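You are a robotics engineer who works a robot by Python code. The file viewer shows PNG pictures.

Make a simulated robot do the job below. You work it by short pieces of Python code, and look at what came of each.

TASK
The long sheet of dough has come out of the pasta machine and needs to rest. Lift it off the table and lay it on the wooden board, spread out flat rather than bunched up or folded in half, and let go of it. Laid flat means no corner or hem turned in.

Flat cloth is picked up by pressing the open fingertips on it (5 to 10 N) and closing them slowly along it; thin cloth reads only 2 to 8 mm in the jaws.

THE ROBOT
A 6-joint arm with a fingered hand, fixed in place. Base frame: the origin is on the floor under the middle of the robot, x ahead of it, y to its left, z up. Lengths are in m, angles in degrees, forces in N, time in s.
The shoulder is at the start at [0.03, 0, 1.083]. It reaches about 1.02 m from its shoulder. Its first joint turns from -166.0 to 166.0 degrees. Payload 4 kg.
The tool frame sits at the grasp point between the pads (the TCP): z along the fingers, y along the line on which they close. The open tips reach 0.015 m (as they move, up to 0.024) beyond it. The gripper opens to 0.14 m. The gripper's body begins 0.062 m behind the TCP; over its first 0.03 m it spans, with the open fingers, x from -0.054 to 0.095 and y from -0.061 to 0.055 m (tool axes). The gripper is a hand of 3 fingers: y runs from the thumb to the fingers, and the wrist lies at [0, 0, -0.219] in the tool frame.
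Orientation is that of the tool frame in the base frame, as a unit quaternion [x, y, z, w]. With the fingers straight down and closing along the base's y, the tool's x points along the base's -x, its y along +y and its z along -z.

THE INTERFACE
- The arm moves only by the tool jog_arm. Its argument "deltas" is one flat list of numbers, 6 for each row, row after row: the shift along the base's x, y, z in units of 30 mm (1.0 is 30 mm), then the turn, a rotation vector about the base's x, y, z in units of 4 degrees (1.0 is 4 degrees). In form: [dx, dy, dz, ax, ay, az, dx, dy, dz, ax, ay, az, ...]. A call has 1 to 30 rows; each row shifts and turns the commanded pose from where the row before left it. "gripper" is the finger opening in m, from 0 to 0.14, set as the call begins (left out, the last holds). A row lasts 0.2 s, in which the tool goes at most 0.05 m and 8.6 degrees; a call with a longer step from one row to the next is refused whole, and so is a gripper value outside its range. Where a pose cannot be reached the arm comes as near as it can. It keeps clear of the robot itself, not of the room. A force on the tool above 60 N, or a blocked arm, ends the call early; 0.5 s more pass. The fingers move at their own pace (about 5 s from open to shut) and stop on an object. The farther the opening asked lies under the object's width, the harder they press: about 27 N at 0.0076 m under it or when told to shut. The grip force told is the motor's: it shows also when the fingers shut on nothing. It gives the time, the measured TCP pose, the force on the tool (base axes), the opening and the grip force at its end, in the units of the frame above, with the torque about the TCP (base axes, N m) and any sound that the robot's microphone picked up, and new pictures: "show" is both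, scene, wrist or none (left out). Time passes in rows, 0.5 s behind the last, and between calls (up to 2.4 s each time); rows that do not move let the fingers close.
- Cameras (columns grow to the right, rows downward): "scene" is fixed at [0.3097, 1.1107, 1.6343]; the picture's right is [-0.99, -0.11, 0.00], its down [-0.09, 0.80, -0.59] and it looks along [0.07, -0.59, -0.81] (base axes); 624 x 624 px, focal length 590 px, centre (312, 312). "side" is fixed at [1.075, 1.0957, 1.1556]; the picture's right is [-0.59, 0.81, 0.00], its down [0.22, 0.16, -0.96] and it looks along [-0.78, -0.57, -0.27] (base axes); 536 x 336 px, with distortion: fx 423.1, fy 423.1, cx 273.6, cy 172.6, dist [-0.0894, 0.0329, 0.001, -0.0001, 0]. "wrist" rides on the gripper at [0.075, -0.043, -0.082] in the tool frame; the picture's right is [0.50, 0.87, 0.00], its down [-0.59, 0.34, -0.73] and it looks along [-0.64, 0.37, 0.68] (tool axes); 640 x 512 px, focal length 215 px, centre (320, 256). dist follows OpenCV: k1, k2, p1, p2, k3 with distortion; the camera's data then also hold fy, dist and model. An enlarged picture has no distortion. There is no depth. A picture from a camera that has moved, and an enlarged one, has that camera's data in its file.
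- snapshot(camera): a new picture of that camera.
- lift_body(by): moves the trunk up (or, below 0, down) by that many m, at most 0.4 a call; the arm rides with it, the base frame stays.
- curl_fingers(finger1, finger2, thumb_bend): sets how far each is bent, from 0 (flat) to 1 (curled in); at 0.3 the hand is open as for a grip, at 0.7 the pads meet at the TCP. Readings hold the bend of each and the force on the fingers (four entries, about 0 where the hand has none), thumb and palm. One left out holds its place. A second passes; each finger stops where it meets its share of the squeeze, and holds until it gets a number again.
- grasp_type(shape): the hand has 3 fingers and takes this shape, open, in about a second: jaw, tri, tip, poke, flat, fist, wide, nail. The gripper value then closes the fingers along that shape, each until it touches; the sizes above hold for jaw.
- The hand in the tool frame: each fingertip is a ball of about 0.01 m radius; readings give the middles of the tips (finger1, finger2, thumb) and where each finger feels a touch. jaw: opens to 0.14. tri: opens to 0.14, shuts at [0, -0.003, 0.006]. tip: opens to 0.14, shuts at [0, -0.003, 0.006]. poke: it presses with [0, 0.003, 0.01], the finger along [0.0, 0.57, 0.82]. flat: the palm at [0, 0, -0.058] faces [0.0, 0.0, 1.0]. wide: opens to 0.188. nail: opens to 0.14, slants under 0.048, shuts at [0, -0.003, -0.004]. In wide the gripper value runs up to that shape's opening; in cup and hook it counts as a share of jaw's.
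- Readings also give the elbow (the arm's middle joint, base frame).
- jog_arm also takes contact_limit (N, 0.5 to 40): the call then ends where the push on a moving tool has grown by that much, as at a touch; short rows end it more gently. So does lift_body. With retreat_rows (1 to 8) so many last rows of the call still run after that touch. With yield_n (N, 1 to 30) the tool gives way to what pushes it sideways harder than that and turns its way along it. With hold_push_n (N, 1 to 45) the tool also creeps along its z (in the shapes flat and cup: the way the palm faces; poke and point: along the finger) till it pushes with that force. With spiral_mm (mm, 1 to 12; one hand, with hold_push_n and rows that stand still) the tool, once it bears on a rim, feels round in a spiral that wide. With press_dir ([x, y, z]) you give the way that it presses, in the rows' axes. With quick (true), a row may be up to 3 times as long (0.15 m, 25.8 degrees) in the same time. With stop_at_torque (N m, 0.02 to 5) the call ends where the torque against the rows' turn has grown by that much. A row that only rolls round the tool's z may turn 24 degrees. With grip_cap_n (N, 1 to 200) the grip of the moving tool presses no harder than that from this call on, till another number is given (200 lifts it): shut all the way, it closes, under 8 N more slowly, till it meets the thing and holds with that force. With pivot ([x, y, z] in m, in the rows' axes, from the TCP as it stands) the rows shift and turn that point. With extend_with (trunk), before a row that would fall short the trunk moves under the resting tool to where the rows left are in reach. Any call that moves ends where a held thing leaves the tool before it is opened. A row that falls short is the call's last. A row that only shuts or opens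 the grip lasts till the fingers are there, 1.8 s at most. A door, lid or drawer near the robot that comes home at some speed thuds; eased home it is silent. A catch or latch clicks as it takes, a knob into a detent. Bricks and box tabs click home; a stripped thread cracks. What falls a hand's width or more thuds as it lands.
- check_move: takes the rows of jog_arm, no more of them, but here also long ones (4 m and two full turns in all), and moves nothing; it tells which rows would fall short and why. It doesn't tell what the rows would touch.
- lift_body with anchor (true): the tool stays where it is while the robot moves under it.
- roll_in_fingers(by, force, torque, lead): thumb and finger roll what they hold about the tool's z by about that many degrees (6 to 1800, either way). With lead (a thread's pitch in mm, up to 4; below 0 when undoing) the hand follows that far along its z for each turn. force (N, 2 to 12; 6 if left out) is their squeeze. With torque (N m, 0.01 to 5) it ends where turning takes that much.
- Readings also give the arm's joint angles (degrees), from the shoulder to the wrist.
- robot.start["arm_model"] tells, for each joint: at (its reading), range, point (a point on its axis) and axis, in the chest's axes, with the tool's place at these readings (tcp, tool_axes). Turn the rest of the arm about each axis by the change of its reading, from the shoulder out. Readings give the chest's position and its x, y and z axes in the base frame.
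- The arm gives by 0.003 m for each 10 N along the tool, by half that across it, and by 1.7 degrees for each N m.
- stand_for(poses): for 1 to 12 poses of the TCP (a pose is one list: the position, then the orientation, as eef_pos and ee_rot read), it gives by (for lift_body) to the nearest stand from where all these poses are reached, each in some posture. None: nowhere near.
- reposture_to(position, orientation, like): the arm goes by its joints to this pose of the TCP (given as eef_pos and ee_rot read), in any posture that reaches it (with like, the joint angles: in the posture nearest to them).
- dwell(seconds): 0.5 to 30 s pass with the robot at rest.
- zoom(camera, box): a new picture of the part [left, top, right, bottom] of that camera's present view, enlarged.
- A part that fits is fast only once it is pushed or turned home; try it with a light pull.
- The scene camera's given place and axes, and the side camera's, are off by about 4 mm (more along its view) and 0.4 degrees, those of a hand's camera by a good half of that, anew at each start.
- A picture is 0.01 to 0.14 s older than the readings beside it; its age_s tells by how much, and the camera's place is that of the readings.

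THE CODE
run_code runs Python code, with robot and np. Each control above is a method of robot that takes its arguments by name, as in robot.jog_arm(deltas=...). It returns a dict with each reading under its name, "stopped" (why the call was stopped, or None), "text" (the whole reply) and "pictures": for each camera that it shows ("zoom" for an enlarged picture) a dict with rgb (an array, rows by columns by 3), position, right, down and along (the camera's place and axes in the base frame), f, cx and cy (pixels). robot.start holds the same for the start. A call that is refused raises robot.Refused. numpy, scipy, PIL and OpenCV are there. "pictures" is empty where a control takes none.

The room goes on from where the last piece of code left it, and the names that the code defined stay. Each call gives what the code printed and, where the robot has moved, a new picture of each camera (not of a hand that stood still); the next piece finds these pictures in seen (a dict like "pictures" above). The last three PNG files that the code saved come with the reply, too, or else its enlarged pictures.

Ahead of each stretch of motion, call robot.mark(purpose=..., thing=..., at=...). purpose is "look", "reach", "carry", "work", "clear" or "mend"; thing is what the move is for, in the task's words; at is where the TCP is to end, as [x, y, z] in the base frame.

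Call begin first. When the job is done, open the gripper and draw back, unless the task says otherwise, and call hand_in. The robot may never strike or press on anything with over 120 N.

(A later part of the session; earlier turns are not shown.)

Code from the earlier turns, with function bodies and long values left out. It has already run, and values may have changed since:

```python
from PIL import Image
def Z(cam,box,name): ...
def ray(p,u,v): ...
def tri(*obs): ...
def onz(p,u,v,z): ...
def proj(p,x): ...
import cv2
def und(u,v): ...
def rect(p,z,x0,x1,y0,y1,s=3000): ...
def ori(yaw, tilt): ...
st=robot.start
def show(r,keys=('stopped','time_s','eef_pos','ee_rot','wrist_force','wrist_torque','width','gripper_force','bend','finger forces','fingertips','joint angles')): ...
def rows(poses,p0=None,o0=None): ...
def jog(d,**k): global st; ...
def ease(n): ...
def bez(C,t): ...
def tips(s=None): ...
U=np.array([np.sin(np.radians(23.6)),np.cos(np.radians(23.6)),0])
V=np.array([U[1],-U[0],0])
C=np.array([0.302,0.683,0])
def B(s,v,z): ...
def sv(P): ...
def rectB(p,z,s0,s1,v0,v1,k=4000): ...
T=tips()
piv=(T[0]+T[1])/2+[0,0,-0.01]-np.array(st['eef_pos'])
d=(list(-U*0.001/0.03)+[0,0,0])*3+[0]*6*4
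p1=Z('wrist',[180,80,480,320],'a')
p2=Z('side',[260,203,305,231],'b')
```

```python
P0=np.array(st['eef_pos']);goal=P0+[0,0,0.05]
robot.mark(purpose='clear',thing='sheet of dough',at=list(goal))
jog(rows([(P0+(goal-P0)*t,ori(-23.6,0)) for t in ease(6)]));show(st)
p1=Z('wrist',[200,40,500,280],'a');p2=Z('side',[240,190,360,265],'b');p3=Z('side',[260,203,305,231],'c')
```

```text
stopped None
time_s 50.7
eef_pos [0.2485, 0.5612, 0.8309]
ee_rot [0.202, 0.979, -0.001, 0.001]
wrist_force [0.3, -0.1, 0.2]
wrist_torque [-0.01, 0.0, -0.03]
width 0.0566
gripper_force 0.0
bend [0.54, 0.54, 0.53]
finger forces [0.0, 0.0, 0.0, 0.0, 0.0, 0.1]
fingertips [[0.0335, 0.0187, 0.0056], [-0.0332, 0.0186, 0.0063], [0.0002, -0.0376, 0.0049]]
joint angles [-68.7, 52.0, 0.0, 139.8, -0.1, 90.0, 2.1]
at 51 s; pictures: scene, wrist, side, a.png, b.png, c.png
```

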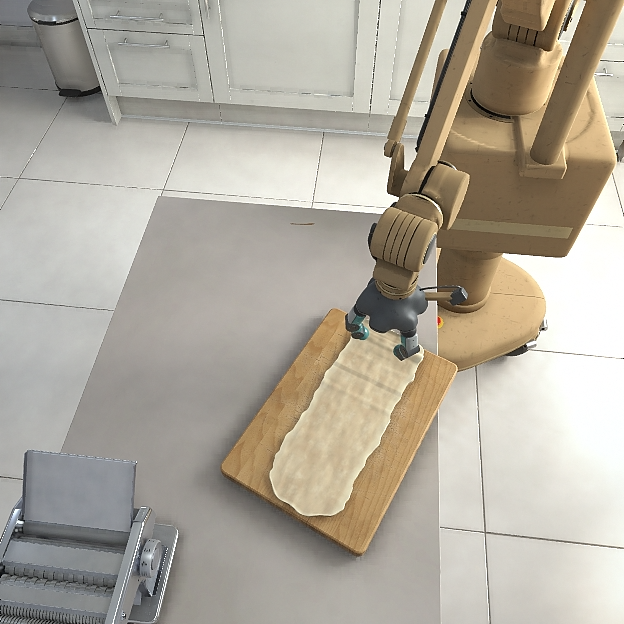

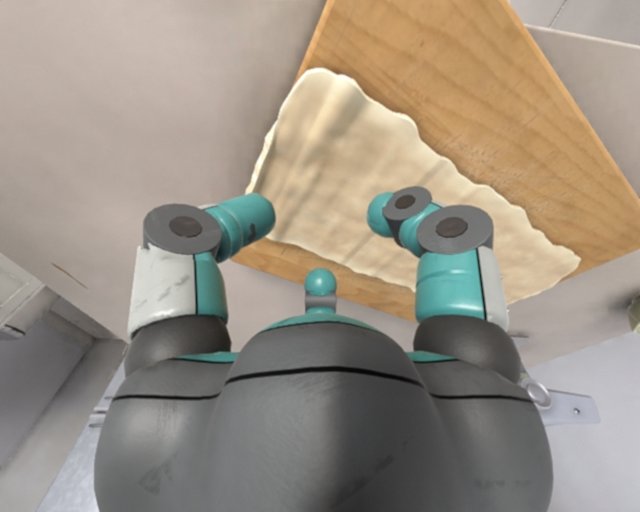

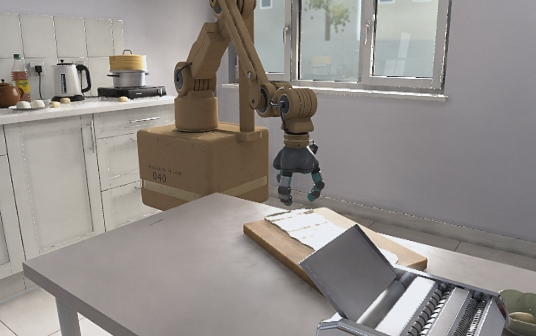

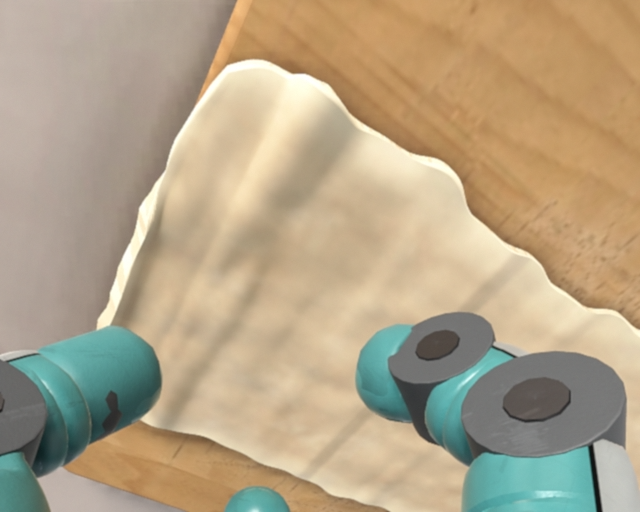

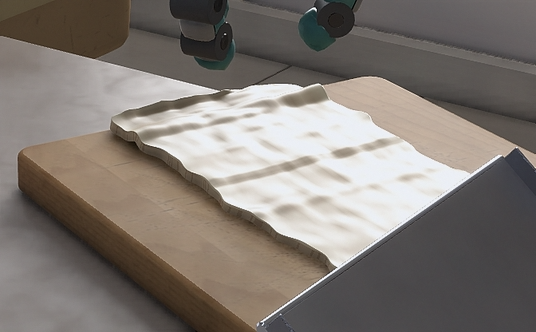

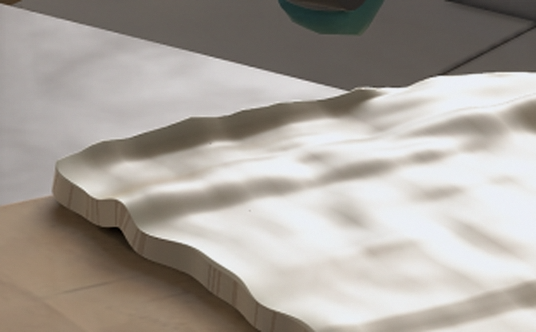

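```python
P0=np.array(st['eef_pos']);goal=B(-0.22,0,1.0)
robot.mark(purpose='clear',thing='sheet of dough',at=list(goal))
jog(rows([(bez([P0,P0+[0,0,0.1],goal],t),ori(-23.6,0)) for t in ease(14)]),gripper=0.14);show(st)
p3=Z('scene',[200,290,480,570],'c');p1=Z('wrist',[230,0,480,200],'b')
q=dict(p3);q['position']=p3['position']+np.array([-0.002,0.008,0])
Image.fromarray(rectB(q,0.765,-0.21,0.21,-0.15,0.15,2000)).save('a.png')
```

```text
stopped None
time_s 53.3
eef_pos [0.2218, 0.503, 0.982]
ee_rot [0.207, 0.978, 0.0, 0.001]
wrist_force [0.1, -0.1, -0.5]
wrist_torque [0.04, 0.03, 0.02]
width 0.14
gripper_force 0.1
bend [0.3, 0.3, 0.3]
finger forces [0.0, 0.0, 0.0, 0.1, 0.0, 0.0]
fingertips [[0.07, 0.0401, 0.006], [-0.0688, 0.0391, 0.006], [-0.0008, -0.0808, 0.0059]]
joint angles [-69.1, 27.8, 0.0, 127.3, -0.1, 90.0, 2.9]
at 53 s; pictures: scene, wrist, side, c.png, b.png, a.png
```

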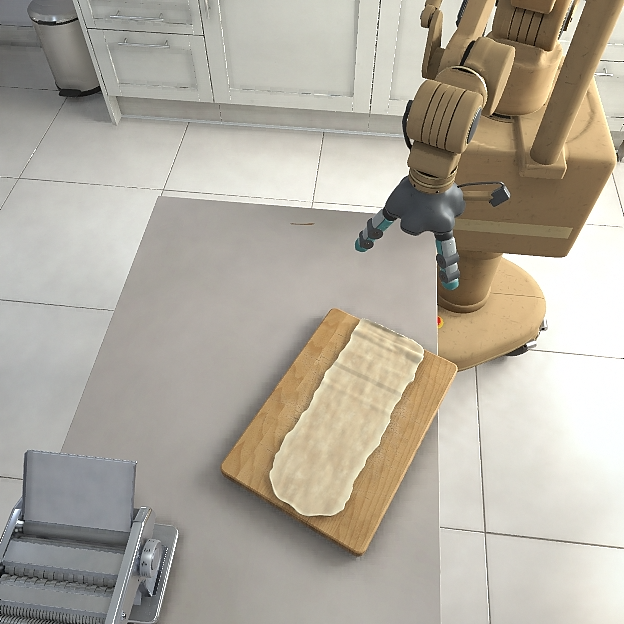

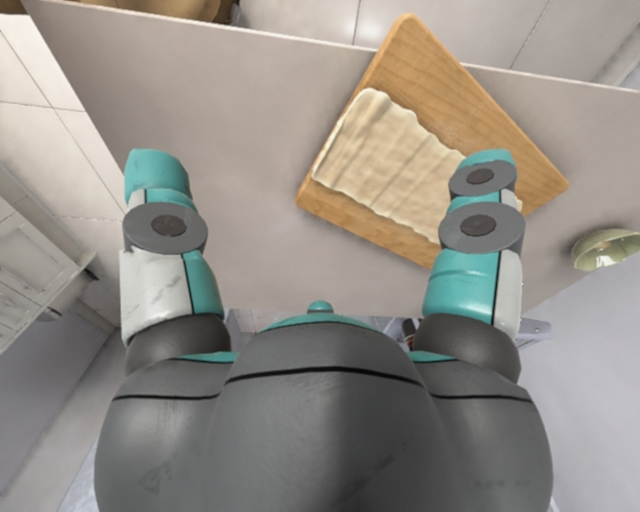

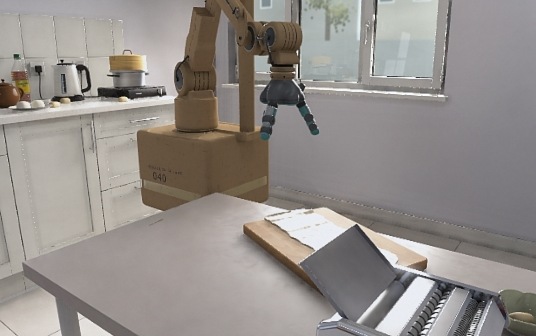

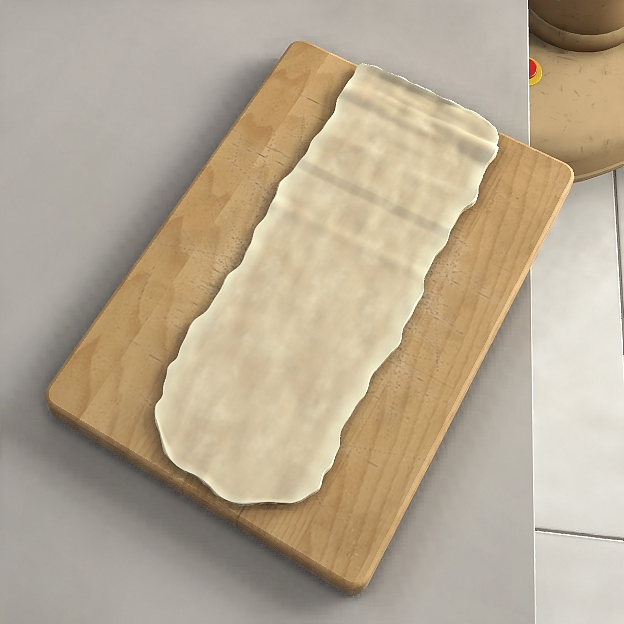

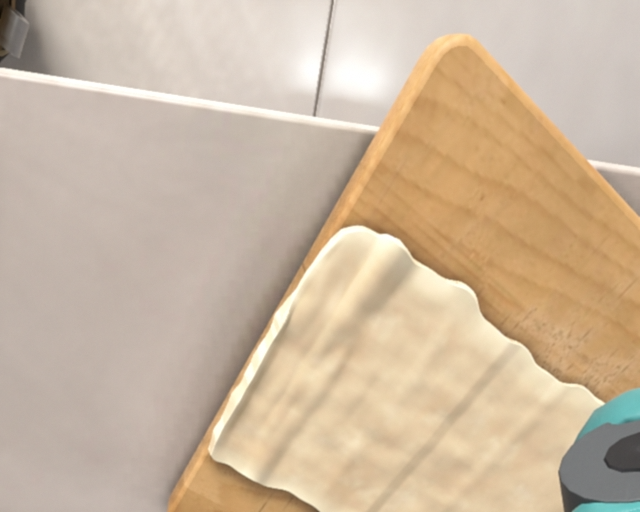

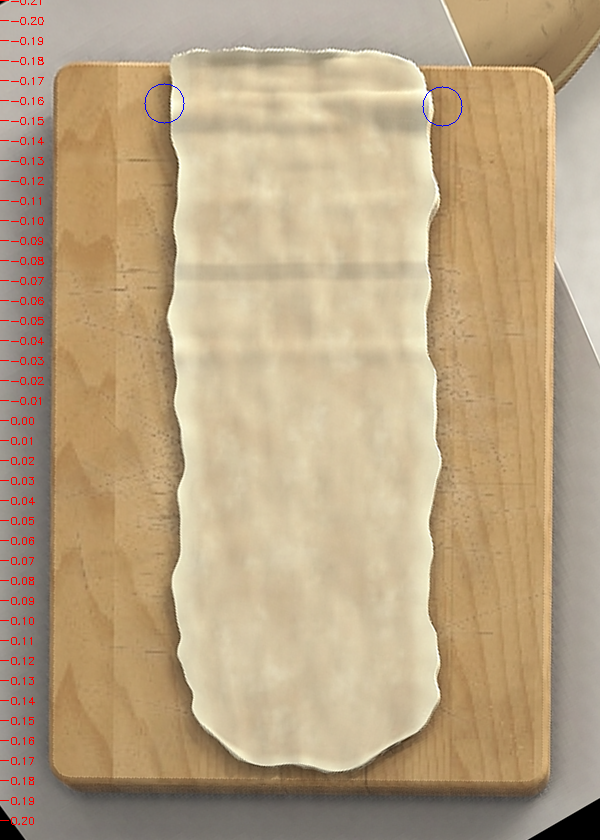

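Request:
hand_in()

```text
Handed in.
```

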